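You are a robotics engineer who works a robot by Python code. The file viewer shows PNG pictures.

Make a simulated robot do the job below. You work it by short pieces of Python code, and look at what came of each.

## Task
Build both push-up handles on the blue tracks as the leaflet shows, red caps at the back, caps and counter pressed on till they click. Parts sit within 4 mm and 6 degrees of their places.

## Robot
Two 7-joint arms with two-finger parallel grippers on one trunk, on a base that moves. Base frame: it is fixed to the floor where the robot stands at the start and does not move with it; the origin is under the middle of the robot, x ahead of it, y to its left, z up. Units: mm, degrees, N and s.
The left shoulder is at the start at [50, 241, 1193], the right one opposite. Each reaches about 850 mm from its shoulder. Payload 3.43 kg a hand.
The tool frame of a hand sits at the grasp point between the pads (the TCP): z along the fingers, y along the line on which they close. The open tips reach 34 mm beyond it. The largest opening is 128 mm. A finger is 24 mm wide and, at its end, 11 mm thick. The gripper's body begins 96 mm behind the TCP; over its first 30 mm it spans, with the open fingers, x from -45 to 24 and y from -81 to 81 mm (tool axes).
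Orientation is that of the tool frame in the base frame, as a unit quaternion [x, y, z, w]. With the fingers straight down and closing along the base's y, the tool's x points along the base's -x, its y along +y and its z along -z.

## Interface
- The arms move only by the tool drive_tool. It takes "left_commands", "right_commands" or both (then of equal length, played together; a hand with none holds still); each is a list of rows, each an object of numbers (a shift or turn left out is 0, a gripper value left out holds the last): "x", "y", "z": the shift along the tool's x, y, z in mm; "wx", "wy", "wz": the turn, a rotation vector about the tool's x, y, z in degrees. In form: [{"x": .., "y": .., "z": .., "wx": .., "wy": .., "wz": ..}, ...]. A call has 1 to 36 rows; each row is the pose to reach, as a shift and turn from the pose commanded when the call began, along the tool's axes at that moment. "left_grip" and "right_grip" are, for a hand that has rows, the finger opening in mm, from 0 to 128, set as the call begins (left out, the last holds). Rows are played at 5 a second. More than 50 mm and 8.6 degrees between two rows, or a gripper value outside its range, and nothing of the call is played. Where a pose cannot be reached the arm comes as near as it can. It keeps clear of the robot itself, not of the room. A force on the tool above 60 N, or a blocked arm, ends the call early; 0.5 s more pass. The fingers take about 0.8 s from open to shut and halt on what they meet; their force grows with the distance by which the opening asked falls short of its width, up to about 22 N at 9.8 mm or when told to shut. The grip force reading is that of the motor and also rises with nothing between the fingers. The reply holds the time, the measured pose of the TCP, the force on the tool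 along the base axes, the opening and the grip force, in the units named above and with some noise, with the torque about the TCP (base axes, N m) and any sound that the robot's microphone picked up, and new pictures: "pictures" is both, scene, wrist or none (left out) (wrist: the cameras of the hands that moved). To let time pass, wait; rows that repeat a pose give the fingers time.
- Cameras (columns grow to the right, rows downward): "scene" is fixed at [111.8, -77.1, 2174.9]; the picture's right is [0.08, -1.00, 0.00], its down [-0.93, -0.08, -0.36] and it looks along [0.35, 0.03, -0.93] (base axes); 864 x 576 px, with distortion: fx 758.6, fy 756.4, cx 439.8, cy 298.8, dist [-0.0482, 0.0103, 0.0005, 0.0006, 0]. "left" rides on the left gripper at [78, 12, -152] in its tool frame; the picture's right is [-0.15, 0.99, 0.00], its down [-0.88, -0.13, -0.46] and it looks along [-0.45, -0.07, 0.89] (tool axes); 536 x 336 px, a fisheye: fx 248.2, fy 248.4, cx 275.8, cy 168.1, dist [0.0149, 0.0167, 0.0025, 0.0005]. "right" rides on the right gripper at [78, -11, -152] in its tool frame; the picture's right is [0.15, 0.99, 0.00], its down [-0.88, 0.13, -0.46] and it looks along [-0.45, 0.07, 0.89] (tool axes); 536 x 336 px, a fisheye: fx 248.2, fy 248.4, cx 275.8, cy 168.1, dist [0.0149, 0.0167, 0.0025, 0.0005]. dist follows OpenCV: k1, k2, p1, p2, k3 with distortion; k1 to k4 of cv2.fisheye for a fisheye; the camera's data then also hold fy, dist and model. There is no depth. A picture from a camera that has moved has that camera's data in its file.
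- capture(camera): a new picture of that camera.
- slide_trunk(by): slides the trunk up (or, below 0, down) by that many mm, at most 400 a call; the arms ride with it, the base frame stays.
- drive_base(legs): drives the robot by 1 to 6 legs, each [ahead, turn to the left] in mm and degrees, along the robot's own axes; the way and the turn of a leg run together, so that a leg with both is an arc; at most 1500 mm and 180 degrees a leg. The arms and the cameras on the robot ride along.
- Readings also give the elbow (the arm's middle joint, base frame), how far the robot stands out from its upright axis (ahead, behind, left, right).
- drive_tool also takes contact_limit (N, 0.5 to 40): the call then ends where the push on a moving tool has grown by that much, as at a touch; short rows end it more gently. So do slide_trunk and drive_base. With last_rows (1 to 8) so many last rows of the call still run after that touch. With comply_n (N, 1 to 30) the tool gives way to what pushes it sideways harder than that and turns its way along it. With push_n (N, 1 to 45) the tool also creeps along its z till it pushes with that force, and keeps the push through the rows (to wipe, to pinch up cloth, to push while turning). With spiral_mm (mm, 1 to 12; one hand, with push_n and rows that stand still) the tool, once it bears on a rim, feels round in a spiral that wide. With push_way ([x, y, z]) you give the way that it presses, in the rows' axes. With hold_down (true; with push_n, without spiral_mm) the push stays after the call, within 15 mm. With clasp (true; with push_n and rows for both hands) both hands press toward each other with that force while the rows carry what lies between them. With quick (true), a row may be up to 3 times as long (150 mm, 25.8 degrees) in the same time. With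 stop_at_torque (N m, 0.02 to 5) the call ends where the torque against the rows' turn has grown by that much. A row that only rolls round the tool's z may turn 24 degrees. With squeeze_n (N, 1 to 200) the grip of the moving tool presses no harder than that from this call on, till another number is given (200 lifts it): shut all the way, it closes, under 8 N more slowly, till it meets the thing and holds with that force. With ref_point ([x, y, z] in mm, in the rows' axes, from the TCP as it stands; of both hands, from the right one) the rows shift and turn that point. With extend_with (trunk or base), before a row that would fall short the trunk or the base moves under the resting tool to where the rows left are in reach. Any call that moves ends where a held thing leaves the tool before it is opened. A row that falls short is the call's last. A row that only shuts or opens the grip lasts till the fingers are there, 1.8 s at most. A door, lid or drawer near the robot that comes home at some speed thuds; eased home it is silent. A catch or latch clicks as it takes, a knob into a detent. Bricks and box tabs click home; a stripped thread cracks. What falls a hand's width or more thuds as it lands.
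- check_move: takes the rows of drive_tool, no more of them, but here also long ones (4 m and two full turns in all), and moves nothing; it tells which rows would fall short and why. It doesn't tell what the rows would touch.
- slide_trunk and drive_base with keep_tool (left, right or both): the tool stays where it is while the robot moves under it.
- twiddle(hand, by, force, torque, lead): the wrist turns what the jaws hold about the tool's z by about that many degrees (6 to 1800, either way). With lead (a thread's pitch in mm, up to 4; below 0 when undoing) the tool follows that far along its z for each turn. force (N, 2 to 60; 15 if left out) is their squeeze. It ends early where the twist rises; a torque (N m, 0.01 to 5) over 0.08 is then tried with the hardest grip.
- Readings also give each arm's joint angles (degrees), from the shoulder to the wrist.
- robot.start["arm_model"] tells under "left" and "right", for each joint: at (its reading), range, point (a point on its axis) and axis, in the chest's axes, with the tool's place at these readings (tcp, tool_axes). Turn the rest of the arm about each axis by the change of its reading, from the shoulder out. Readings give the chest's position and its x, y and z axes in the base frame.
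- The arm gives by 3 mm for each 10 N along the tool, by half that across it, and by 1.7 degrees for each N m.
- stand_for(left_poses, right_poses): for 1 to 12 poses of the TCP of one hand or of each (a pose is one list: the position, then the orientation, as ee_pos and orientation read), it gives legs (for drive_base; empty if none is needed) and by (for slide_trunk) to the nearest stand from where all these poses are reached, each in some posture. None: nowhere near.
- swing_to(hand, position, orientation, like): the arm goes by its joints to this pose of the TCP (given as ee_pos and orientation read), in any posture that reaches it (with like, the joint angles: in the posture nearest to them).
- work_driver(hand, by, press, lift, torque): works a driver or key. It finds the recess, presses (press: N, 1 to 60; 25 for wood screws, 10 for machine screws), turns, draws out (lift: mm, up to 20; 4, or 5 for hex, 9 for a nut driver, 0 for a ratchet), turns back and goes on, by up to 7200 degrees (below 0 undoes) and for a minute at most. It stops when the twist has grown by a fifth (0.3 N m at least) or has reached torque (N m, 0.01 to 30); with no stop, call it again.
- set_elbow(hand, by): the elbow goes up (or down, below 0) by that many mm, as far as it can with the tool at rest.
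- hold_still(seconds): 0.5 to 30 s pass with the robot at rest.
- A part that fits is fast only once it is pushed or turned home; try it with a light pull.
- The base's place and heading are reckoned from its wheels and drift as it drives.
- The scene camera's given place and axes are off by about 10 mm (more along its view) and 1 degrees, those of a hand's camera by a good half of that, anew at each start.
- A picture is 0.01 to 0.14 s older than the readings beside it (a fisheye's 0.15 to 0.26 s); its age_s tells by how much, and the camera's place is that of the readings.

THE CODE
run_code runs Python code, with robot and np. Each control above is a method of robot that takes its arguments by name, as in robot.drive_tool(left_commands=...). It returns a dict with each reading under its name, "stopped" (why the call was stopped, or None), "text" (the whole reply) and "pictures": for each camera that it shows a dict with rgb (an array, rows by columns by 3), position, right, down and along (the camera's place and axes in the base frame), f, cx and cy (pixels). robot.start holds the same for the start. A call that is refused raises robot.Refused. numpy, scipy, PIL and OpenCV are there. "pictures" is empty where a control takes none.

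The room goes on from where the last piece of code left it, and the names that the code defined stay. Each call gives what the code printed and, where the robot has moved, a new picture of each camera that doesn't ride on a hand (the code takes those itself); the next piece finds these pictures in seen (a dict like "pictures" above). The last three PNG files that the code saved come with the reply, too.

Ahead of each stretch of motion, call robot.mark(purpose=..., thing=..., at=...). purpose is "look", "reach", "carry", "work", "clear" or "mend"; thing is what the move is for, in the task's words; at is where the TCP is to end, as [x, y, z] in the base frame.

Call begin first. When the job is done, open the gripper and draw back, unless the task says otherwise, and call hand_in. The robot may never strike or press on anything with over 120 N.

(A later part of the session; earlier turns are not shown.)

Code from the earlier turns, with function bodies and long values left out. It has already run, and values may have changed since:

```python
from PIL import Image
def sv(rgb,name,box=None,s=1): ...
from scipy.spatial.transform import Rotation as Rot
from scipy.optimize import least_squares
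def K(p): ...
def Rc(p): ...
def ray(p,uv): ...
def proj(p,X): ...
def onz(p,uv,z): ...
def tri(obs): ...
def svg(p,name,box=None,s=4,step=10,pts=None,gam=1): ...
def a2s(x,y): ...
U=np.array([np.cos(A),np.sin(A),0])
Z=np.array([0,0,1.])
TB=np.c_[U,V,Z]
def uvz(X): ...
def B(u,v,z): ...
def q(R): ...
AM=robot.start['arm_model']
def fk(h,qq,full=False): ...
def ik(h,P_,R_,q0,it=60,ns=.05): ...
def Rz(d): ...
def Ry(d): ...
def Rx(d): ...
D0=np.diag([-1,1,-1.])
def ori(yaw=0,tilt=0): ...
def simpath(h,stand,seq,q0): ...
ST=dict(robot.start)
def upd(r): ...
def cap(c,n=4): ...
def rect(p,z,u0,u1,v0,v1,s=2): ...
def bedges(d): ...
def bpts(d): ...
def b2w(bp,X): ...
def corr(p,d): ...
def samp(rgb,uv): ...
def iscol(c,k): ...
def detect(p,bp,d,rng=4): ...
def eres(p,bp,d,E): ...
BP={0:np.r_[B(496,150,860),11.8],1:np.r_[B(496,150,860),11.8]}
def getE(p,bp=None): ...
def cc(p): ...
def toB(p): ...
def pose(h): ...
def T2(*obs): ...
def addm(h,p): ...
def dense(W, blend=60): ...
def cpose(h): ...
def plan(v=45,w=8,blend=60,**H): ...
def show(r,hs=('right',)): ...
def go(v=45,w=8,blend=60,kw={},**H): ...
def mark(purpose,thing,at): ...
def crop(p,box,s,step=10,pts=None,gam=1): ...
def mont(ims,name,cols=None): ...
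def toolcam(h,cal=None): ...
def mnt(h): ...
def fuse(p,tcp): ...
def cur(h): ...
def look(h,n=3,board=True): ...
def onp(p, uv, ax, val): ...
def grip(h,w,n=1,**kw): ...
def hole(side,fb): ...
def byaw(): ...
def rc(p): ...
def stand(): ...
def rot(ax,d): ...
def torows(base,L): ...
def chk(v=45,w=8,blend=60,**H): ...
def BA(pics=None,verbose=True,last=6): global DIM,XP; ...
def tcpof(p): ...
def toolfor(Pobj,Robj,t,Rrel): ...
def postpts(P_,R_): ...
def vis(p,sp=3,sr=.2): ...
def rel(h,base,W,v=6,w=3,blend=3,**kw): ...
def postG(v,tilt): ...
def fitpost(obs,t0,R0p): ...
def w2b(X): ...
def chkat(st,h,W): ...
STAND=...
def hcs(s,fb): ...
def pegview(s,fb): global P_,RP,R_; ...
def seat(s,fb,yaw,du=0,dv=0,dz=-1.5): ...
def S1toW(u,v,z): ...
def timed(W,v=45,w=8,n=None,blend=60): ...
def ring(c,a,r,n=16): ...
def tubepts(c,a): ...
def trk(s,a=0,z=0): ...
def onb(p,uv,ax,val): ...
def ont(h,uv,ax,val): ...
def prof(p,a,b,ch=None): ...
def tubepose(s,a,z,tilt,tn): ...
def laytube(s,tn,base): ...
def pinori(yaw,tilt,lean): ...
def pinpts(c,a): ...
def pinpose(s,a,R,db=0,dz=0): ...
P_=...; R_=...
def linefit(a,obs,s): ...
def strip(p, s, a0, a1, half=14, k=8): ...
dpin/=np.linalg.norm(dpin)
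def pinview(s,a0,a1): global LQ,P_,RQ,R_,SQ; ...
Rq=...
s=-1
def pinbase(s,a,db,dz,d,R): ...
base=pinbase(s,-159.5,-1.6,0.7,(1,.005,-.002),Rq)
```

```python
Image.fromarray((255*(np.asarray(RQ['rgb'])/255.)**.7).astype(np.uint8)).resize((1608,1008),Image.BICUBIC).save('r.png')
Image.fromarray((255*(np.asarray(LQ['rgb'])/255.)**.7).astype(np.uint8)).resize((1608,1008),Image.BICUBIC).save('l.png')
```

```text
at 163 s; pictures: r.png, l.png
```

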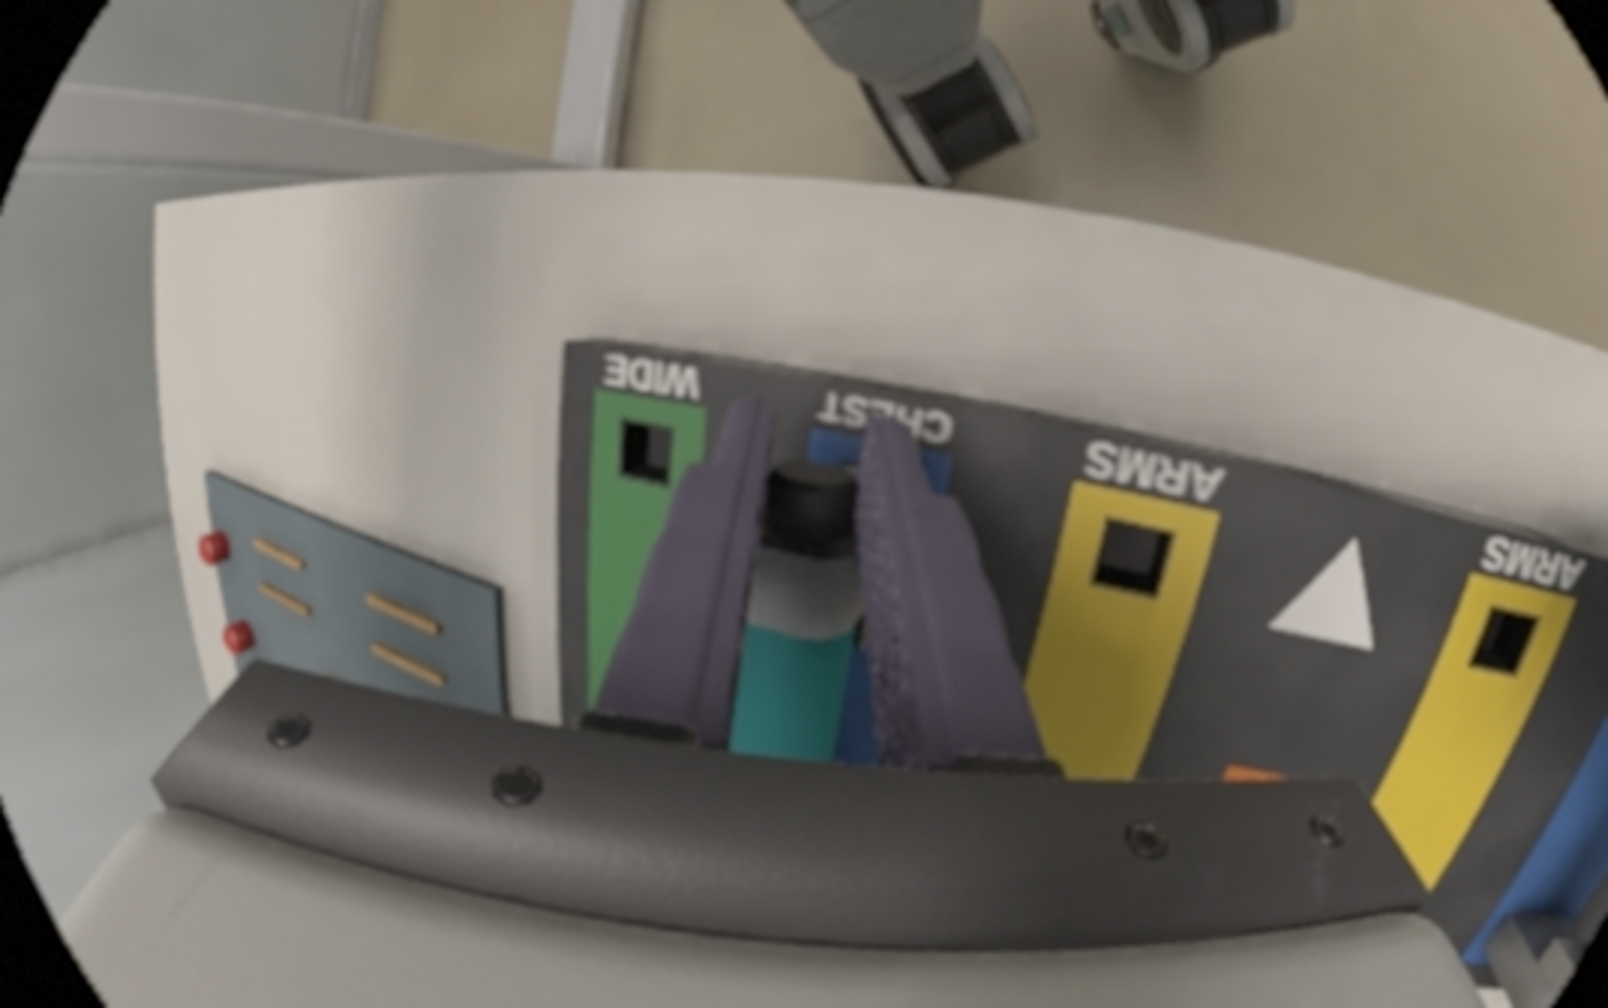

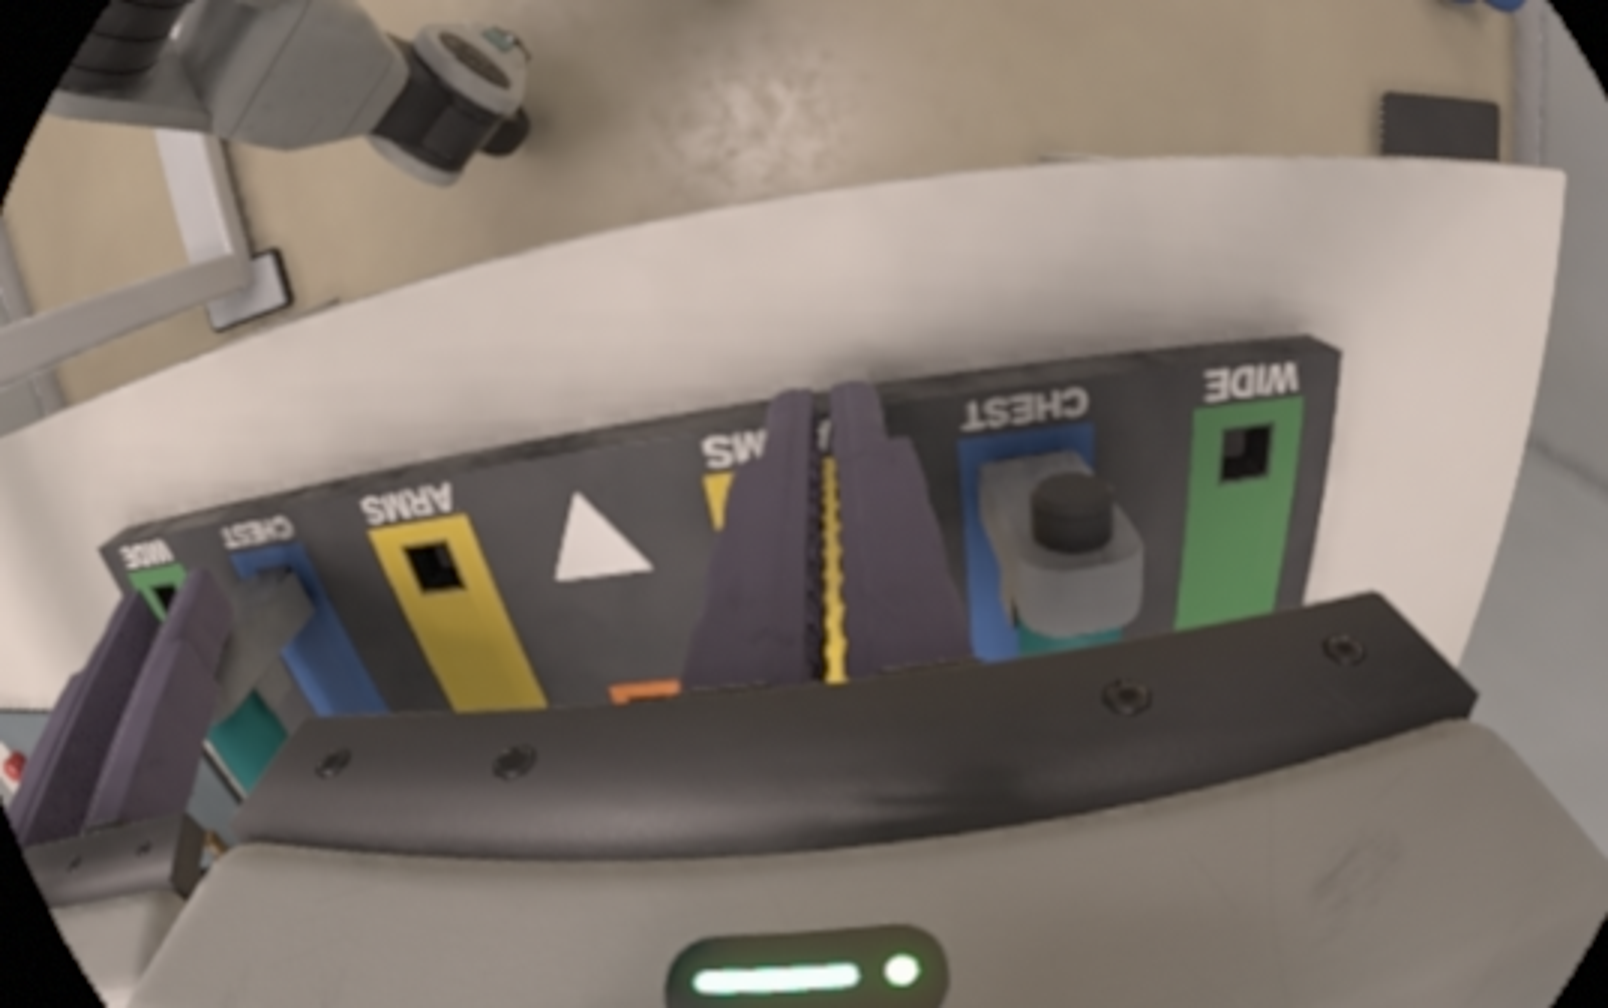

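```python
print([ (k,ST[k]) for k in ST if k.startswith('stands')], stand())
print(AM['right']['range'],AM['left']['range'],ST['left_joint angles'])
def cappick(uv,yaw,tilt=60,back=0,up=0,ahead=3,gap=2.5):
    R=ori(yaw,tilt);f=TB@Rz(yaw)[:,0]
    c=B(uv[0],uv[1],847+gap+up)+f*(ahead-back)
    return c-R@np.array([12,0,34.]),R
cap1=(649.4,-458);cap2=(581.6,-473.8)
P0,R0=cur('right')
out=[(P0-8*U,R0,5),(P0-12*U-45*R0[:,2],R0,25)]
Pp,Rp=cappick(cap2,0);tcap=Rp.T@(B(*cap2,847)-Pp);dcap=Rp.T@(-Z);print(tcap,dcap)
Rc_=pinori(0,-30,0)
def cappose(s,a,R=None,db=0,dz=0):
    R=pinori(0,-30,0) if R is None else R
    return trk(s,a,57+dz)+Rz(BP[STAND][3])[:,1]*db-R@tcap,R
for yaw in (0,-15,-30):
    W=out+[cappick(cap2,yaw,back=45,up=45),cappick(cap2,yaw),cappick(cap2,yaw,up=60),cappose(-1,94,db=-60,dz=15),cappose(-1,94),cappose(-1,72)]
    print(yaw);chk(right=W)
    simpath('right',stand(),[(i,uvz(w[0]),w[1]) for i,w in enumerate(W)],ST['right_joint angles'])
for yaw,tilt in ((-90,35),(-90,20),(0,0),(-40,40)):
    R=pinori(yaw,tilt,0);W=[(trk(-1,-100,57)-R@np.array([0,0,24.]),R)]
    print(yaw,tilt);chk(left=W);simpath('left',stand(),[(i,uvz(w[0]),w[1]) for i,w in enumerate(W)],ST['left_joint angles'])
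```

```text
[('stands out', [493.0, 280.0, 372.0, 493.0])] (np.float64(47.00967031660306), np.float64(-25.348982163477277), 35.2, 1190.7)
[[-66.0, 170.0], [-23.0, 147.0], [-147.0, 147.0], [2.0, 144.0], [-164.0, 164.0], [-115.0, 115.0], [-172.0, 172.0]] [[-66.0, 170.0], [-23.0, 147.0], [-147.0, 147.0], [2.0, 144.0], [-164.0, 164.0], [-115.0, 115.0], [-172.0, 172.0]] [98.8, 16.9, -102.4, 95.4, 97.5, -79.4, 41.9]
[15.67 -0.   32.65] [0.87 0.   0.5 ]
0
31 right hand would fall short: row 5, 6, 7, 8, 9, 10, 11, 12, 13, 14, 15, 16, 17, 18, 19 (row 5: joint 4 at its end (1 is at the shoulder); short by 12.0 mm and 2.0 degrees; another posture of the arm reaches the last pose; with extend_with the robot looks for a place from which the rows are in reach)
0 [ 104.   39. -111.  117.  -70.   90.  -69.] 0.0 elb [ 533. -198. 1246.]
1 [ 112.   36. -112.  114.  -62.   91.  -71.] 0.0 elb [ 524. -187. 1280.]
2 [  86.  147. -124.  125. -150.   -1. -139.] 138.7 elb [ 127. -488. 1199.]
3 [  98.  147. -128.  115. -154.    4. -138.] 68.2 elb [ 130. -485. 1143.]
4 [  87.  147. -119.  121. -153.    5. -129.] 69.2 elb [ 128. -488. 1195.]
5 [  96.   53. -105.   66.  -60.  102. -132.] 0.0 elb [ 528. -269. 1205.]
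6 [  96.   42. -112.   59.  -54.   97. -132.] 0.0 elb [ 536. -213. 1210.]
7 [  97.   46. -111.   67.  -55.   95. -127.] 0.0 elb [ 535. -231. 1210.]
-15
31 right hand would fall short: row 6, 7, 8, 9, 10, 11, 12, 13, 14, 15, 16, 17, 18 (row 6: joint 4 at its end (1 is at the shoulder); short by 45.0 mm and 7.0 degrees; another posture of the arm reaches the last pose; with extend_with the robot looks for a place from which the rows are in reach)
0 [ 104.   39. -111.  117.  -70.   90.  -69.] 0.0 elb [ 533. -198. 1246.]
1 [ 112.   36. -112.  114.  -62.   91.  -71.] 0.0 elb [ 524. -187. 1280.]
2 [  96.  147. -126.  139. -164.   26. -119.] 183.8 elb [ 129. -486. 1154.]
3 [ 110.  147. -129.  126. -164.   28. -125.] 126.4 elb [ 142. -476. 1093.]
4 [  97.  147. -120.  131. -164.   30. -114.] 92.2 elb [ 131. -486. 1149.]
5 [  97.   53. -108.   66.  -59.  101. -133.] 0.0 elb [ 528. -268. 1209.]
6 [  96.   42. -112.   59.  -54.   97. -132.] 0.0 elb [ 536. -213. 1210.]
7 [  97.   46. -111.   67.  -55.   95. -127.] 0.0 elb [ 535. -231. 1210.]
-30
31 right hand would fall short: row 6, 7, 8, 9, 10, 11, 12, 13, 14, 15, 16, 17, 18 (row 6: joint 4 at its end (1 is at the shoulder); short by 31.0 mm and 5.0 degrees; another posture of the arm reaches the last pose; with extend_with the robot looks for a place from which the rows are in reach)
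0 [ 104.   39. -111.  117.  -70.   90.  -69.] 0.0 elb [ 533. -198. 1246.]
1 [ 112.   36. -112.  114.  -62.   91.  -71.] 0.0 elb [ 524. -187. 1280.]
2 [ -66.  143.  -47.  144. -164.   92.   38.] 114.2 elb [ 524. -229. 1275.]
3 [ -66.  136.  -42.  130. -164.   83.   32.] 109.3 elb [ 521. -263. 1263.]
4 [ -66.  147.  -53.  139. -164.   83.   44.] 137.1 elb [ 524. -207. 1282.]
5 [ -62.  141.   26.   66.  -29.   87. -147.] 0.0 elb [ 520. -220. 1290.]
6 [ -66.  147.   29.   59.  -25.   87. -145.] 24.7 elb [ 523. -181. 1283.]
7 [ -66.  146.   31.   67.  -28.   83. -141.] 0.7 elb [ 524. -188. 1282.]
-90 35
17 every row is in reach
0 [ 76.   2. -85.  91.  98. -67. -41.] 0.0 elb [ 200.  368. 1118.]
-90 20
16 left hand would fall short: row 11, 12, 13, 14, 15, 16 (row 11: the arm would meet the other arm; short by 13.0 mm and 5.0 degrees; the last pose is in reach with the trunk moved by -200.0 mm; with extend_with the robot looks for a place from which the rows are in reach)
0 [ 85.  -7. -90.  88.  95. -74. -32.] 0.0 elb [ 230.  331. 1165.]
0 0
11 left hand would fall short: row 5, 6, 7, 8, 9, 10, 11 (row 5: the arm would meet the other arm; short by 31.0 mm and 0.0 degrees; no clear posture reaches the last pose from here; it does with the tool turned by [3.0, -15.0, 0.0] degrees about the base axes; with extend_with the robot looks for a place from which the rows are in reach)
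0 [ 90. -21. -92.  79.  90. -88.  65.] 0.0 elb [ 254.  257. 1191.]
-40 40
12 every row is in reach
0 [ 81.   6. -97. 119.  50. -57.  48.] 0.0 elb [ 191.  389. 1141.]
at 163 s; pictures: scene
```

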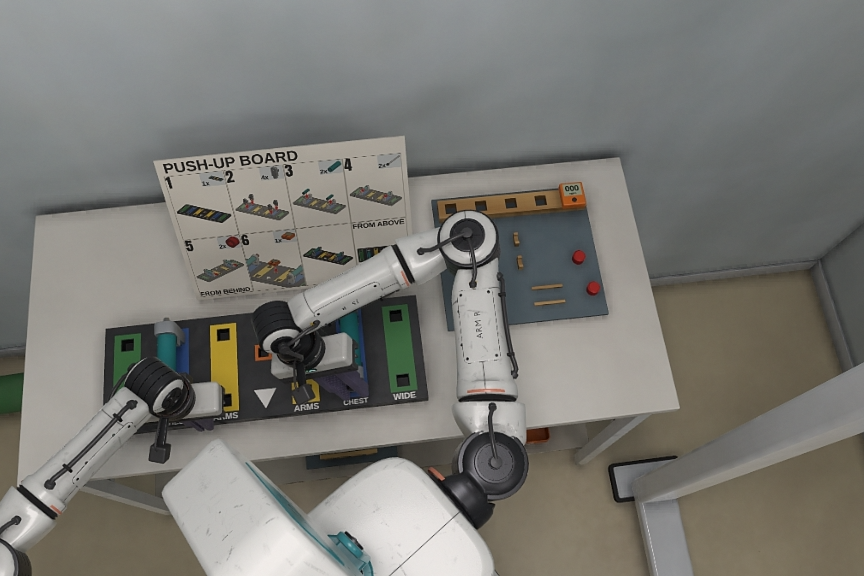

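```python
rng_=np.random.default_rng(0)
def sols(h,st,P,R,n=60):
    c=B(st[0],st[1],st[3]);Rb=TB@Rz(st[2]);Pt=Rb.T@(P-c);Rt=Rb.T@R;rg=np.array(AM[h]['range']);out=[]
    for k in range(n):
        qq,e,pts=ik(h,Pt,Rt,rng_.uniform(rg[:,0],rg[:,1]),80,.1)
        if e<.5:
            m=np.min(np.minimum(qq-rg[:,0],rg[:,1]-qq))
            if all(np.abs(qq-o[0]).max()>25 for o in out): out.append((qq,m,uvz(Rb@pts[3]+c)))
    return sorted(out,key=lambda o:-o[1])
import time
t0=time.time()
for hd in (35,):
  for yaw in (15,0,-30,-60,-90):
    P,R=cappick(cap2,yaw);print(hd,yaw,'wrist',uvz(P-236*R[:,2]))
    for qq,m,el in sols('right',(47,-25,hd,1190),P,R,40)[:6]: print('   ',np.round(qq),round(m),np.round(el))
print(time.time()-t0)
print(AM['right'])
```

```text
35 15 wrist [ 364.43 -531.99  994.89]
    [   1.  111. -105.  102.  100.   71.   13.] 36 [ 391. -441. 1280.]
    [-28.   9.  86. 102.  79. -72. -57.] 32 [ 152. -332.  922.]
    [ -26.    9.   87.  102. -102.   73.  123.] 32 [ 157. -328.  919.]
    [138.  70. 103. 102. 111.  86.  17.] 29 [ 448. -402. 1253.]
    [ 104.   64.  122.  102.  -57.  -99. -157.] 15 [ 488. -361. 1209.]
    [  78.  138. -131.  102. -133.  -25. -149.] 9 [ 173. -498. 1224.]
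35 0 wrist [ 356.77 -473.8   994.89]
    [140.  67. 106. 114. 127.  82.  13.] 30 [ 453. -392. 1268.]
    [ -4. 112. -98. 114. 120.  70.   5.] 30 [ 399. -432. 1290.]
    [  30.  117. -119.  114.  114.   56.   -3.] 28 [ 330. -467. 1294.]
    [-26.   1.  83. 114.  64. -61. -40.] 24 [ 132. -293.  911.]
    [ -10.    1.   93.  114. -123.   75.  131.] 24 [ 194. -246.  886.]
    [  99.   56.  128.  114.  -39.  -98. -152.] 17 [ 510. -320. 1203.]
35 -30 wrist [ 386.89 -361.39  994.89]
    [-32.  -1.  60. 128.   8. -51.  22.] 16 [ 104. -292.  922.]
    [ 44.  -6. 114. 128.  16. -72. -67.] 16 [389. -63. 960.]
    [  56.  117. -122.  128.  -18.  -66.  143.] 16 [ 299. -489. 1253.]
    [ -58.  126.  -47.  128.   -9.  -80. -162.] 8 [ 499. -318. 1270.]
    [  27.  -11.  102.  128. -162.   67.  131.] 2 [312. -82. 913.]
    [  48.  115. -117.  128.  162.   67.  -33.] 2 [ 315. -483. 1260.]
35 -60 wrist [ 469.19 -279.09  994.89]
    [-15.   3.  46. 124. -34. -77.  51.] 20 [ 189. -256.  888.]
    [  58.  101. -108.  124.   19.  -92.  144.] 20 [ 371. -468. 1207.]
    [ -44.  121.  -30.  124. -146.   76.   -3.] 18 [ 478. -348. 1287.]
    [ 74. -10. 121. 124.   2. -29. -70.] 13 [ 446.    4. 1094.]
    [  94.    7.  137.  124. -150.   37.   61.] 10 [ 507.  -61. 1198.]
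    [ 159.   72.  138.  124. -151.   84.  -17.] 9 [ 434. -414. 1261.]
35 -90 wrist [ 581.6  -248.97  994.89]
    [  19.   -2.   55.  104.  110.   81. -122.] 21 [ 320. -135.  900.]
    [ 19.  -2.  55. 104. -71. -81.  58.] 21 [ 321. -132.  901.]
    [ -51.  112.   -4.  104. -115.   88.  -17.] 15 [ 474. -372. 1248.]
    [  78.   -8.  115.  104.   45.   22. -106.] 15 [ 459.   -2. 1115.]
    [-51. 101.   6. 104.  56. -98. 157.] 15 [ 449. -410. 1211.]
    [ 96.   5. 134. 104. 142. -20. 143.] 13 [ 502.  -52. 1208.]
4.333310842514038
{'at': [105.96, 45.76, -67.01, 119.34, -61.44, 113.03, -98.15], 'range': [[-66.0, 170.0], [-23.0, 147.0], [-147.0, 147.0], [2.0, 144.0], [-164.0, 164.0], [-115.0, 115.0], [-172.0, 172.0]], 'point': [[50.0, -176.8, 0.0], [50.0, -241.2, 0.0], [112.4, -307.8, 17.8], [268.5, -450.4, 70.6], [297.9, -369.1, 117.0], [324.5, -183.3, 196.8], [324.5, -183.3, 141.8]], 'axis': [[0.0, -1.0, 0.0], [0.275, 0.0, -0.9614], [0.6708, -0.7164, 0.1919], [-0.5221, -0.2725, 0.8082], [0.1304, 0.911, 0.3914], [-0.9899, 0.1418, -0.0003], [0.0003, 0.0001, -1.0]], 'slides': [False, False, False, False, False, False, False], 'tcp': [324.5, -183.3, -39.2], 'tool_axes': [[-1.0, 0.0001, -0.0003], [0.0001, 1.0, 0.0001], [0.0003, 0.0001, -1.0]]}
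at 163 s; pictures: none, as the robot has not moved
```

```python
from scipy.optimize import minimize
def loc(st,P,R): c=B(st[0],st[1],st[3]);Rb=TB@Rz(st[2]);return Rb.T@(P-c),Rb.T@R
def fkw(h,st,q,full=False):
    c=B(st[0],st[1],st[3]);Rb=TB@Rz(st[2]);p,R,pts,ax=fk(h,q,True)
    return (Rb@p+c,Rb@R,pts@Rb.T+c) if full else (Rb@p+c,Rb@R)
def best(h,st,P,R,q0,pw=10):
    Pt,Rt=loc(st,P,R);rg=np.array(AM[h]['range'])
    def f(q):
        p,R_=fk(h,q);m=np.r_[q-rg[:,0],rg[:,1]-q]
        return np.r_[(Pt-p),250*Rot.from_matrix(Rt@R_.T).as_rotvec(),2*np.exp(-m/pw)]
    s_=least_squares(f,q0);q=s_.x
    return q,np.min(np.r_[q-rg[:,0],rg[:,1]-q]),np.linalg.norm(s_.fun[:6])
st=stand()
for cp in (cap2,cap1):
  for z in (1190,):
    for yaw in (-15,0,10,20,30):
        q,m,e=best('right',st[:3]+(z,),*cappick(cp,yaw),[60,130,-128,110,-100,-30,-160]);pts=fkw('right',st[:3]+(z,),q,True)[2]
        q2,m2,e2=best('right',st[:3]+(z,),*cappick(cp,yaw,back=40,up=40),q)
        print(z,yaw,np.round(q),round(m),round(e,1),'elb',np.round(uvz(pts[3])),'wr',np.round(uvz(pts[5])),'| pre',np.round(q2),round(m2))
```

```text
1190 -15 [ -54.  120.  -58.  123.  -31.  -84. -164.] 8 0.0 elb [ 484. -351. 1263.] wr [ 364. -416.  995.] | pre [ -52.  124.  -68.  133.  -35.  -92. -162.] 10
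1190 0 [ -52.  115.  -67.  114.  -50.  -86. -164.] 8 0.0 elb [ 471. -375. 1255.] wr [ 357. -474.  995.] | pre [ -49.  118.  -78.  122.  -55.  -95. -162.] 10
1190 10 [  80.  141. -131.  106. -121.  -19. -161.] 6 0.1 elb [ 160. -496. 1219.] wr [ 360. -513.  995.] | pre [  58.  140. -129.  112. -109.  -35. -166.] 6
1190 20 [  67.  130. -132.   98. -125.  -37. -153.] 15 0.0 elb [ 222. -498. 1251.] wr [ 370. -551.  995.] | pre [  48.  131. -129.  102. -116.  -50. -157.] 15
1190 30 [  43.  115. -129.   88. -114.  -60. -156.] 16 0.0 elb [ 319. -480. 1268.] wr [ 387. -586.  995.] | pre [  42.  124. -130.   90. -121.  -63. -152.] 17
1190 -15 [ -55.  126.  -51.  118.  -25.  -73. -163.] 9 0.0 elb [ 496. -321. 1278.] wr [ 432. -400.  995.] | pre [ -50.  132.  -60.  129.  -28.  -80. -160.] 12
1190 0 [ -51.  120.  -59.  110.  -46.  -75. -161.] 11 0.0 elb [ 481. -353. 1271.] wr [ 425. -458.  995.] | pre [ -48.  125.  -70.  119.  -49.  -84. -159.] 13
1190 10 [  91.  136. -128.  103. -132.   -7. -150.] 11 0.0 elb [ 187. -501. 1174.] wr [ 428. -497.  995.] | pre [  74.  140. -122.  110. -118.  -14. -158.] 7
1190 20 [  71.  124. -127.   94. -126.  -29. -148.] 20 0.0 elb [ 254. -500. 1230.] wr [ 438. -535.  995.] | pre [  53.  128. -120.  100. -118.  -39. -151.] 19
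1190 30 [  45.  112. -120.   84. -118.  -51. -148.] 24 0.0 elb [ 332. -479. 1254.] wr [ 455. -570.  995.] | pre [  39.  120. -119.   88. -120.  -56. -147.] 25
at 163 s; pictures: none, as the robot has not moved
```

```python
print('post foot',onp(SQ,[(636,483),(636,480),(678,458),(640,503),(662,497)],2,20))
print('post edge at u=340',onp(SQ,[(700,447),(863,363)],0,340),onp(SQ,[(700,447),(863,363)],0,320))
print('hand cam',onp(RQ,[(30,44),(100,50),(30,30),(100,38)],0,340))
def jpath(h,st,qs,n=6):
    W=[]
    for a,b in zip(qs[:-1],qs[1:]):
        for t in np.linspace(0,1,n+1)[1:]: W.append(fkw(h,st,np.array(a)*(1-t)+np.array(b)*t,True))
    return W
q0=np.array(ST['right_joint angles'])
q1,_,_=ik('right',*loc(st,*out[1][:2]),q0)
q2,m2,e2=best('right',st,*cappick(cap2,20,back=30,up=40),[48,131,-129,102,-116,-50,-157])
for P,R,pts in jpath('right',st,[q1,q2],8): print(np.round(uvz(P)),uvz(R[:,2]),uvz(R[:,0]),'wr',np.round(uvz(pts[5])),'el',np.round(uvz(pts[3])))
for via in ([(B(500,-150,1000),ori(10,15),80),(B(560,-380,980),ori(20,45),80)],[(B(520,-200,990),ori(10,15),120)],[(B(560,-250,990),ori(15,25),120)]):
    W=out+via+[cappick(cap2,20,back=30,up=40),cappick(cap2,20)]
    chk(right=W);simpath('right',stand(),[(i,uvz(w[0]),w[1]) for i,w in enumerate(W)],ST['right_joint angles'])
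```

```text
post foot [[ 284.41 -726.89   20.  ]
 [ 292.7  -728.64   20.  ]
 [ 339.25 -863.31   20.  ]
 [ 228.28 -726.7    20.  ]
 [ 236.82 -792.73   20.  ]]
post edge at u=340 [[ 340.   -866.63  196.69]
 [ 340.   -863.18 1007.82]] [[ 320.   -806.05  353.47]
 [ 320.   -802.87 1101.15]]
hand cam [[ 340.   -166.11 1032.21]
 [ 340.   -167.81  966.44]
 [ 340.   -108.81 1050.89]
 [ 340.   -107.27 1004.9 ]]
[444.  38. 928.] [-0.29 -0.02 -0.96] [-0.95  0.1   0.29] wr [ 513.   43. 1154.] el [ 530. -245. 1236.]
[492.  34. 873.] [-0.26  0.26 -0.93] [-0.95  0.13  0.3 ] wr [ 553.  -27. 1093.] el [ 517. -305. 1200.]
[546.  -5. 825.] [-0.1   0.45 -0.89] [-0.96  0.18  0.2 ] wr [ 570. -112. 1034.] el [ 487. -363. 1177.]
[591. -83. 789.] [ 0.13  0.53 -0.84] [-0.97  0.25  0.01] wr [ 561. -208.  987.] el [ 445. -414. 1172.]
[ 616. -189.  775.] [ 0.37  0.51 -0.78] [-0.92  0.29 -0.24] wr [ 529. -308.  959.] el [ 394. -455. 1184.]
[ 612. -305.  791.] [ 0.57  0.43 -0.7 ] [-0.82  0.24 -0.52] wr [ 478. -406.  957.] el [ 341. -482. 1213.]
[ 583. -411.  840.] [ 0.72  0.34 -0.6 ] [-0.66  0.08 -0.74] wr [ 413. -493.  982.] el [ 289. -491. 1256.]
[ 534. -491.  917.] [ 0.81  0.3  -0.5 ] [-0.47 -0.17 -0.87] wr [ 342. -561. 1035.] el [ 244. -481. 1308.]
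19 right hand would fall short: row 6, 7, 8, 9, 10, 11, 12, 13, 14, 15, 16, 17, 18, 19 (row 6: joint 4 at its end (1 is at the shoulder); short by 11.0 mm and 2.0 degrees; another posture of the arm reaches the last pose; with extend_with the robot looks for a place from which the rows are in reach)
0 [ 104.   39. -111.  117.  -70.   90.  -69.] 0.0 elb [ 533. -198. 1246.]
1 [ 112.   36. -112.  114.  -62.   91.  -71.] 0.0 elb [ 524. -187. 1280.]
2 [ 112.   96. -101.  144.  -96.   94. -106.] 10.5 elb [ 396. -454. 1181.]
3 [  33.  145.  -94.  128. -115.  -15. -144.] 0.0 elb [ 230. -429. 1393.]
4 [  59.  136. -128.  102. -128.  -41. -149.] 0.0 elb [ 202. -487. 1291.]
5 [  73.  134. -132.   98. -134.  -33. -148.] 0.0 elb [ 201. -500. 1238.]
19 right hand would fall short: row 7, 8, 9, 10, 11, 12, 13, 14, 15, 16 (row 7: joint 4 at its end (1 is at the shoulder); short by 11.0 mm and 2.0 degrees; another posture of the arm reaches the last pose; with extend_with the robot looks for a place from which the rows are in reach)
0 [ 104.   39. -111.  117.  -70.   90.  -69.] 0.0 elb [ 533. -198. 1246.]
1 [ 112.   36. -112.  114.  -62.   91.  -71.] 0.0 elb [ 524. -187. 1280.]
2 [ 105.  108.  -95.  142.  -99.   91. -121.] 0.0 elb [ 340. -482. 1169.]
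3 [  59.  137. -128.  102. -128.  -40. -149.] 0.0 elb [ 201. -487. 1290.]
4 [  73.  134. -132.   98. -134.  -33. -148.] 0.0 elb [ 201. -500. 1238.]
19 every row is in reach
0 [ 104.   39. -111.  117.  -70.   90.  -69.] 0.0 elb [ 533. -198. 1246.]
1 [ 112.   36. -112.  114.  -62.   91.  -71.] 0.0 elb [ 524. -187. 1280.]
2 [ 101.  122.  -93.  139. -105.   78. -142.] 0.0 elb [ 268. -500. 1163.]
3 [  59.  137. -128.  102. -128.  -40. -149.] 0.0 elb [ 201. -487. 1290.]
4 [  73.  134. -132.   98. -134.  -33. -148.] 0.0 elb [ 201. -500. 1238.]
at 163 s; pictures: scene
```

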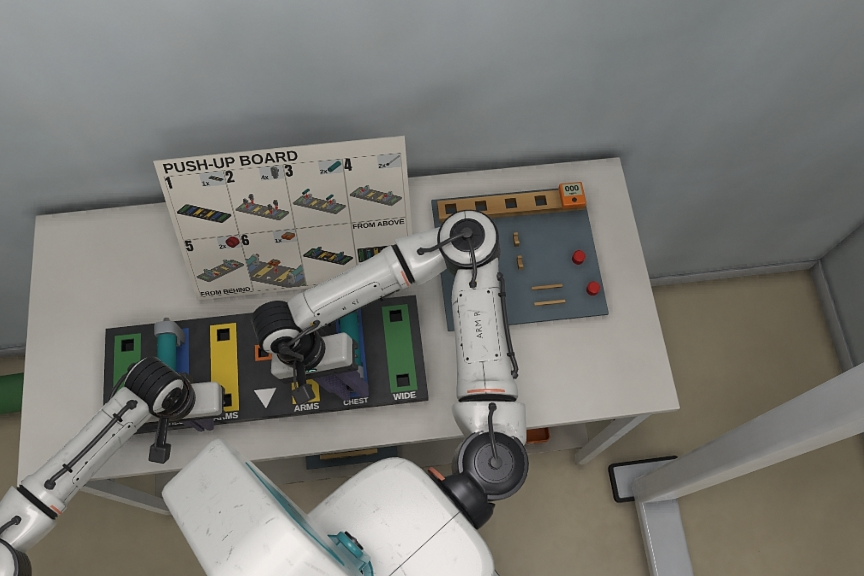

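```python
P0,R0=cur('right')
out=[(P0-7*U-5*R0[:,2],R0,5),(P0-12*U-68*R0[:,2],R0,25)]
W=out+[(B(590,-260,985),ori(15,22),120),cappick(cap2,20,back=32,up=28)]
if chk(right=W):
    mark('clear','pin',out[1][0])
    grip('right',44)
    mark('reach','red cap',cappick(cap2,20)[0])
    r=go(w=6,right=W)
    RQ=look('right',6,board=False);LQ=look('left',6);SQ=cap('scene',6);SQ['stand']=0
    def big(p,name,g=.7): Image.fromarray((255*(np.clip(np.asarray(p['rgb']),0,255)/255.)**g).astype(np.uint8)).resize((1608,1008),Image.BICUBIC).save(name)
    big(RQ,'r.png');mont([strip(p,-1,-105,105,16) for p in (LQ,SQ)]+[strip(SQ,1,-105,105,16)],'l.png',1)
```

```text
19 every row is in reach
right uvz [418.04   0.01 947.9 ] ypr [ -4.1    8.51 -20.4 ] F [0.81 0.95 0.8 ] T [-0.02 -0.02 -0.03] w 43.7 0.1 q [96.0, 40.9, -101.6, 115.5, -73.6, 96.9, -68.7] elb [ 532.08 -206.68 1212.2 ]
t 163.4 chest z 1190.7 stopped None ["right joints allow a turn about the tool's z of: [260.0, -100.0]", 'stops so far: 1']
right uvz [ 531.05 -494.24  904.  ] ypr [ 19.56 -59.9    0.41] F [ 0.02  0.61 -1.  ] T [ 0.03 -0.01  0.  ] w 43.7 0.0 q [49.3, 128.5, -129.9, 100.3, -114.1, -49.9, -157.7] elb [ 253.23 -486.67 1300.  ]
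t 168.4 chest z 1190.5 stopped None ["right joints allow a turn about the tool's z of: [330.0, -40.0]", 'stops so far: 1']
(110, 103, np.float64(0.173), array([ 0.95, -0.81,  0.04, -0.13, -0.12, -0.02,  0.28]))
at 168 s; pictures: scene, r.png, l.png
```

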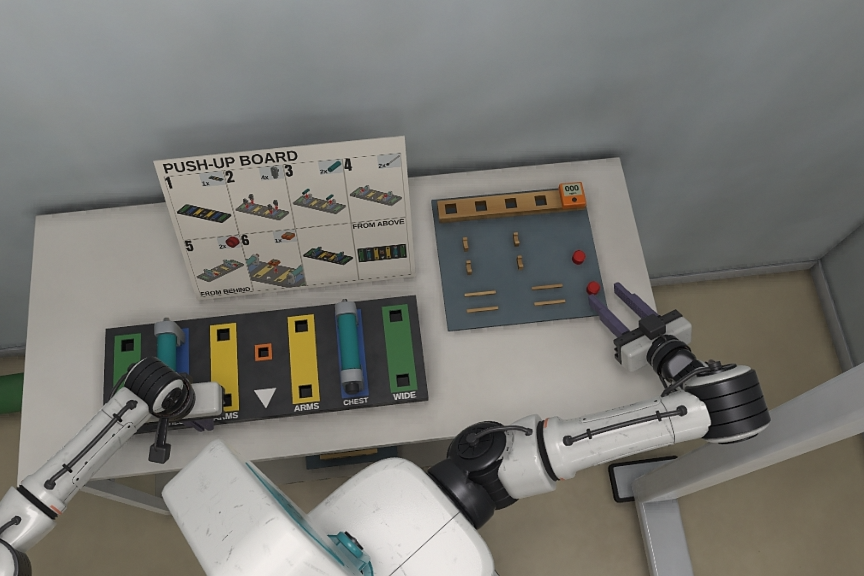

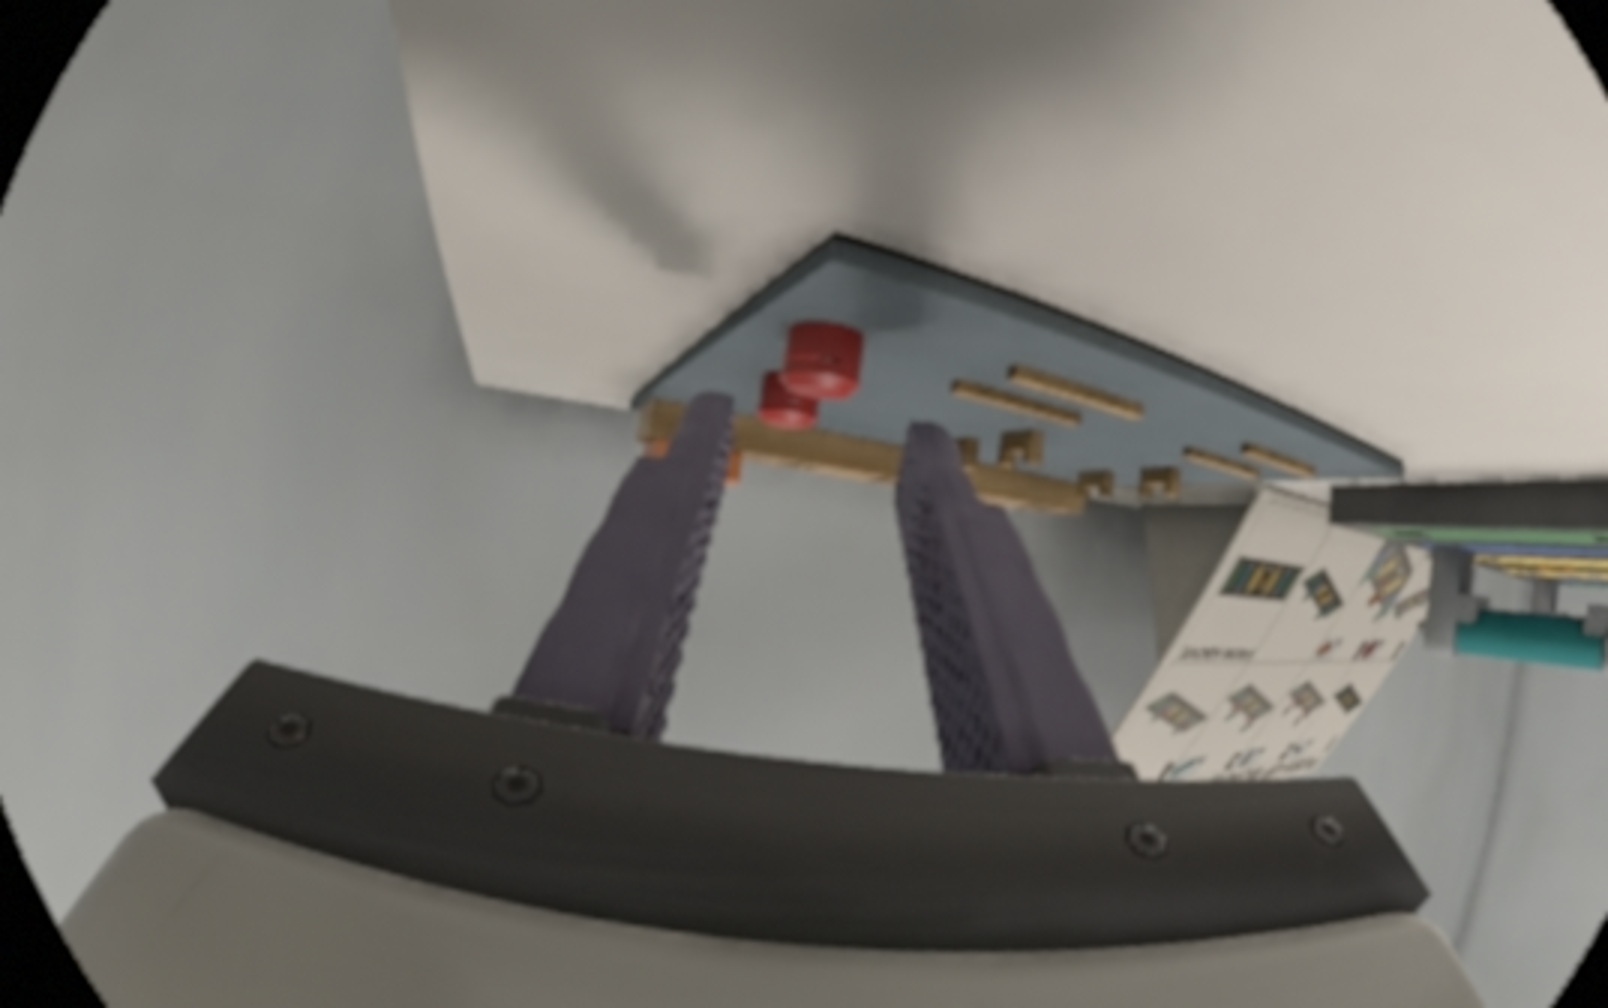

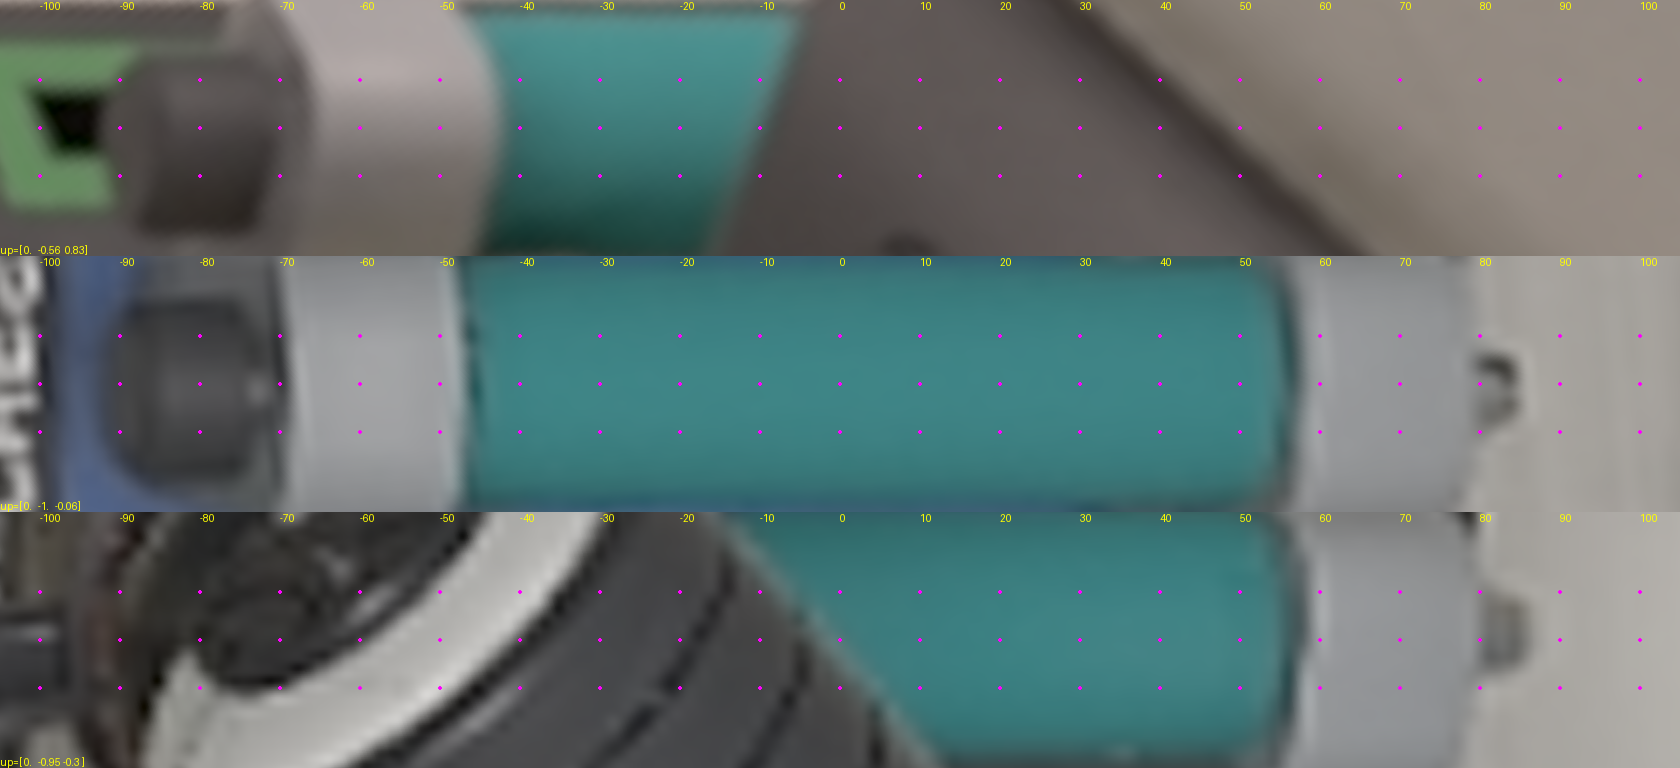

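```python
def cappts(c,d,r=12,h=18,n=20): return np.r_[ring(c,d,r,n),ring(c-np.array(d)*h,d,r,n)]
pts=proj(cc(RQ),np.r_[cappts(B(*cap2,847),-Z),cappts(B(*cap1,847),-Z)])
ps=proj(cc(SQ),b2w(BP[0],w2b(np.r_[cappts(B(*cap2,847),-Z),cappts(B(*cap1,847),-Z)])))
mont([crop(RQ,(240,70,310,150),10,10,None,.6),crop(RQ,(240,70,310,150),10,10,pts,.6),crop(SQ,(560,245,610,325),10,10,ps,.6)],'r.png')
```

```text
at 168 s; pictures: none, as the robot has not moved
```

```python
import os
print(os.getcwd(),Image.open('r.png').size)
mont([crop(RQ,(240,70,310,150),8,10,None,.6),crop(RQ,(240,70,310,150),8,10,pts,.6),crop(SQ,(560,245,610,325),8,10,ps,.6)],'c.png')
```

```text
/workdir/runs/start0 (2100, 800)
at 168 s; pictures: c.png
```

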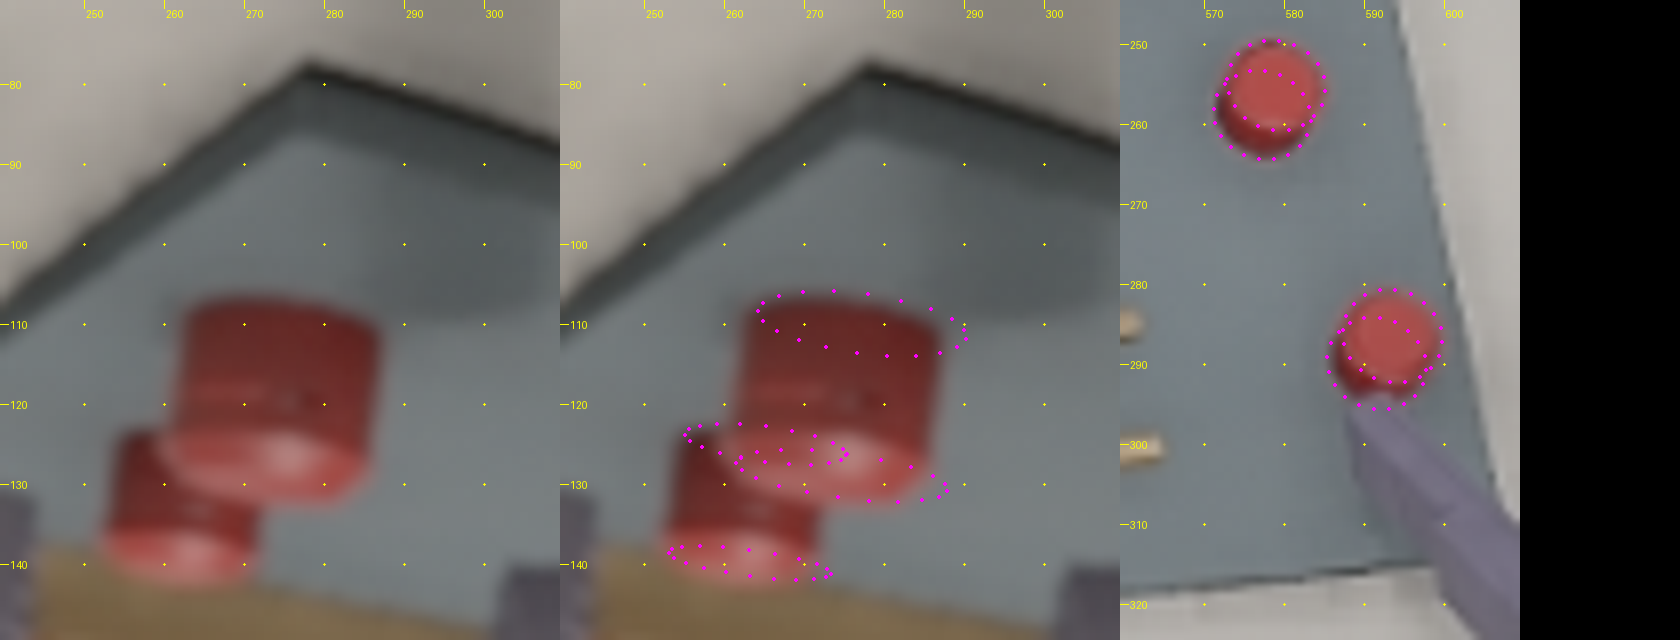

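```python
def meanpose(a,b,w=.5): return a[0]*(1-w)+b[0]*w,Rot.from_matrix([a[1],b[1]]).mean([1-w,w]).as_matrix()
base=meanpose(cappick(cap2,20,back=32,up=28),RQ['tcp'],.6)
cap2=(582.0,-474.8)
Wp=cappick(cap2,20,ahead=4,gap=3)
r=rel('right',base,[cappick(cap2,20,back=8,up=3),Wp],v=5,blend=8,contact_limit=4)
RQ=look('right',6,board=False);SQ=cap('scene',6);SQ['stand']=0
P_,R_=RQ['tcp'];print('err',uvz(P_-Wp[0]),'corner',uvz(P_+R_@[12,0,34.]))
pts=proj(cc(RQ),np.r_[cappts(B(*cap2,847.5),-Z,11.5)])
ps=proj(cc(SQ),b2w(BP[0],w2b(np.r_[cappts(B(*cap2,847),-Z),[P_+R_@[x,y,34.] for x in (-12,12) for y in (-22,22)]])))
mont([crop(RQ,(230,110,320,180),10,10,pts,.6),crop(SQ,(565,255,625,325),10,10,ps,.6)],'c.png')
```

```text
right uvz [ 565.49 -481.    877.3 ] ypr [ 19.67 -59.88   0.22] F [ 0.75  0.15 -0.4 ] T [-0.02 -0.01 -0.01] w 43.7 0.1 q [53.5, 122.8, -130.1, 97.6, -110.0, -46.1, -160.4] elb [ 272.9  -488.84 1272.  ]
t 171.0 chest z 1190.5 stopped None ["right joints allow a turn about the tool's z of: [330.0, -40.0]", 'stops so far: 1']
err [1.04 0.55 0.03] corner [ 586.72 -472.89  849.97]
at 171 s; pictures: scene, c.png
```

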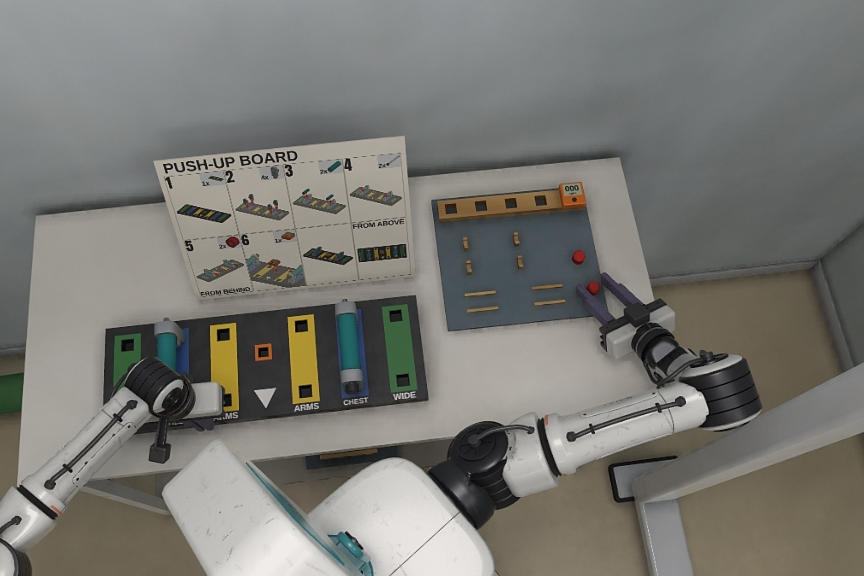

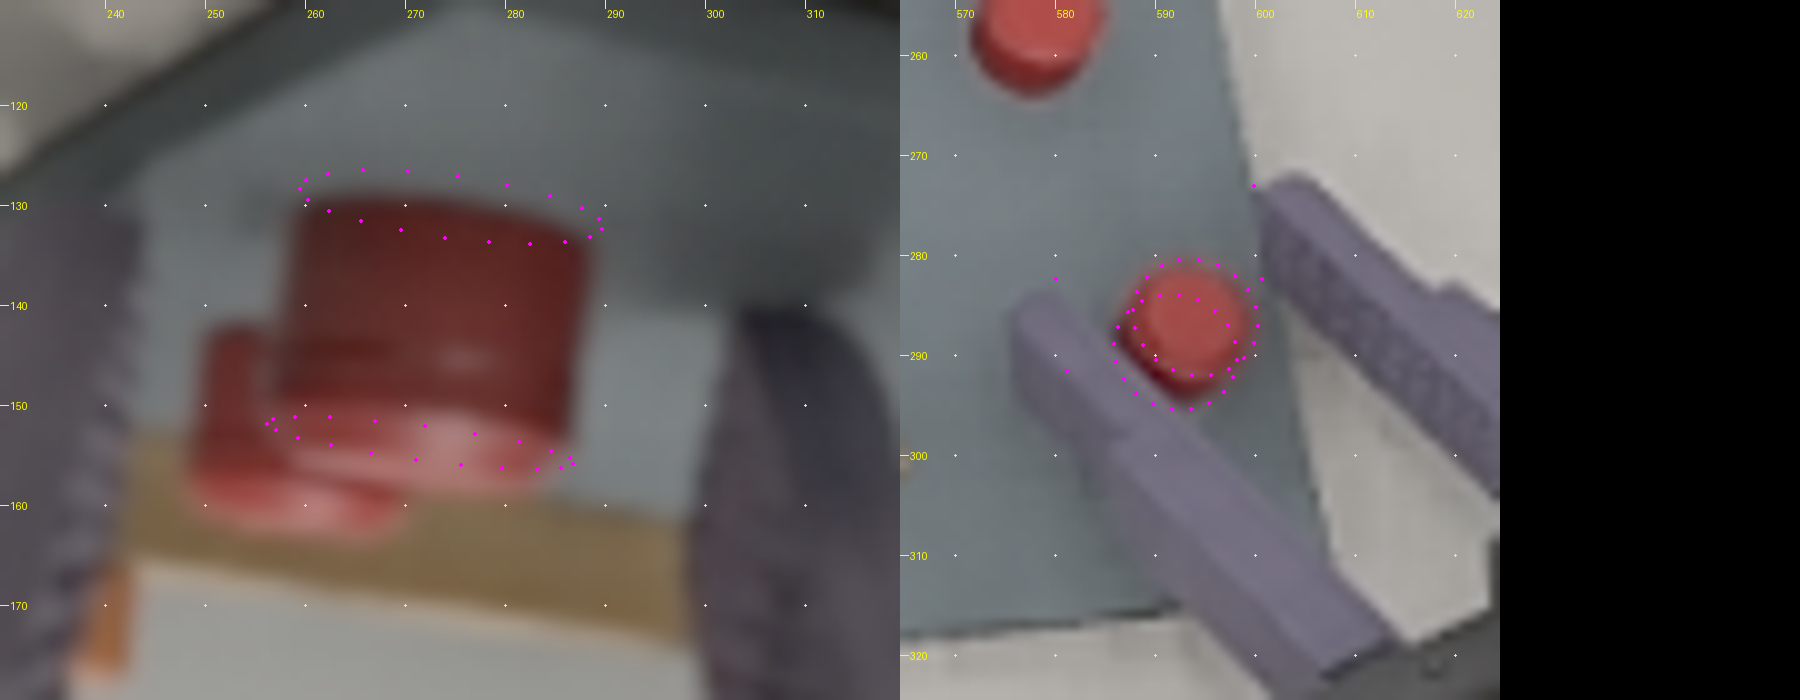

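```python
d=R_.T@(0.9*Z+0.5*(TB@Rz(20)[:,0]))
r=upd(robot.drive_tool(right_commands=[dict(x=d[0],y=d[1],z=d[2])]*5,right_grip=0));show(r)
RQ=look('right',8,board=False);SQ=cap('scene',6);SQ['stand']=0
P_,R_=RQ['tcp'];print('corner',uvz(P_+R_@[12,0,34.]))
tcap=R_.T@(B(*cap2,848.5)-P_);dcap=R_.T@-Z;print(tcap,dcap)
pts=proj(toolcam('right'),cappts(tcap*[1,0,1],dcap,11.5))
mont([crop(RQ,(235,110,310,180),10,10,None,.6),crop(RQ,(235,110,310,180),10,10,pts,.6),crop(SQ,(575,255,615,325),10,10,None,.6)],'c2.png',2)
```

```text
right uvz [ 565.57 -480.61  879.  ] ypr [ 19.98 -60.25  -0.19] F [ 0.43 -0.4  -0.8 ] T [ 0.03 -0.03 -0.01] w 23.4 22.2 q [53.8, 122.9, -130.4, 97.7, -109.8, -46.2, -160.9] elb [ 270.26 -490.74 1271.7 ]
t 172.0 chest z 1190.5 stopped None ["right joints allow a turn about the tool's z of: [330.0, -40.0]", 'stops so far: 1']
corner [ 587.39 -472.33  851.21]
[17.29 -0.49 30.21] [0.87 0.   0.5 ]
at 172 s; pictures: scene, c2.png
```

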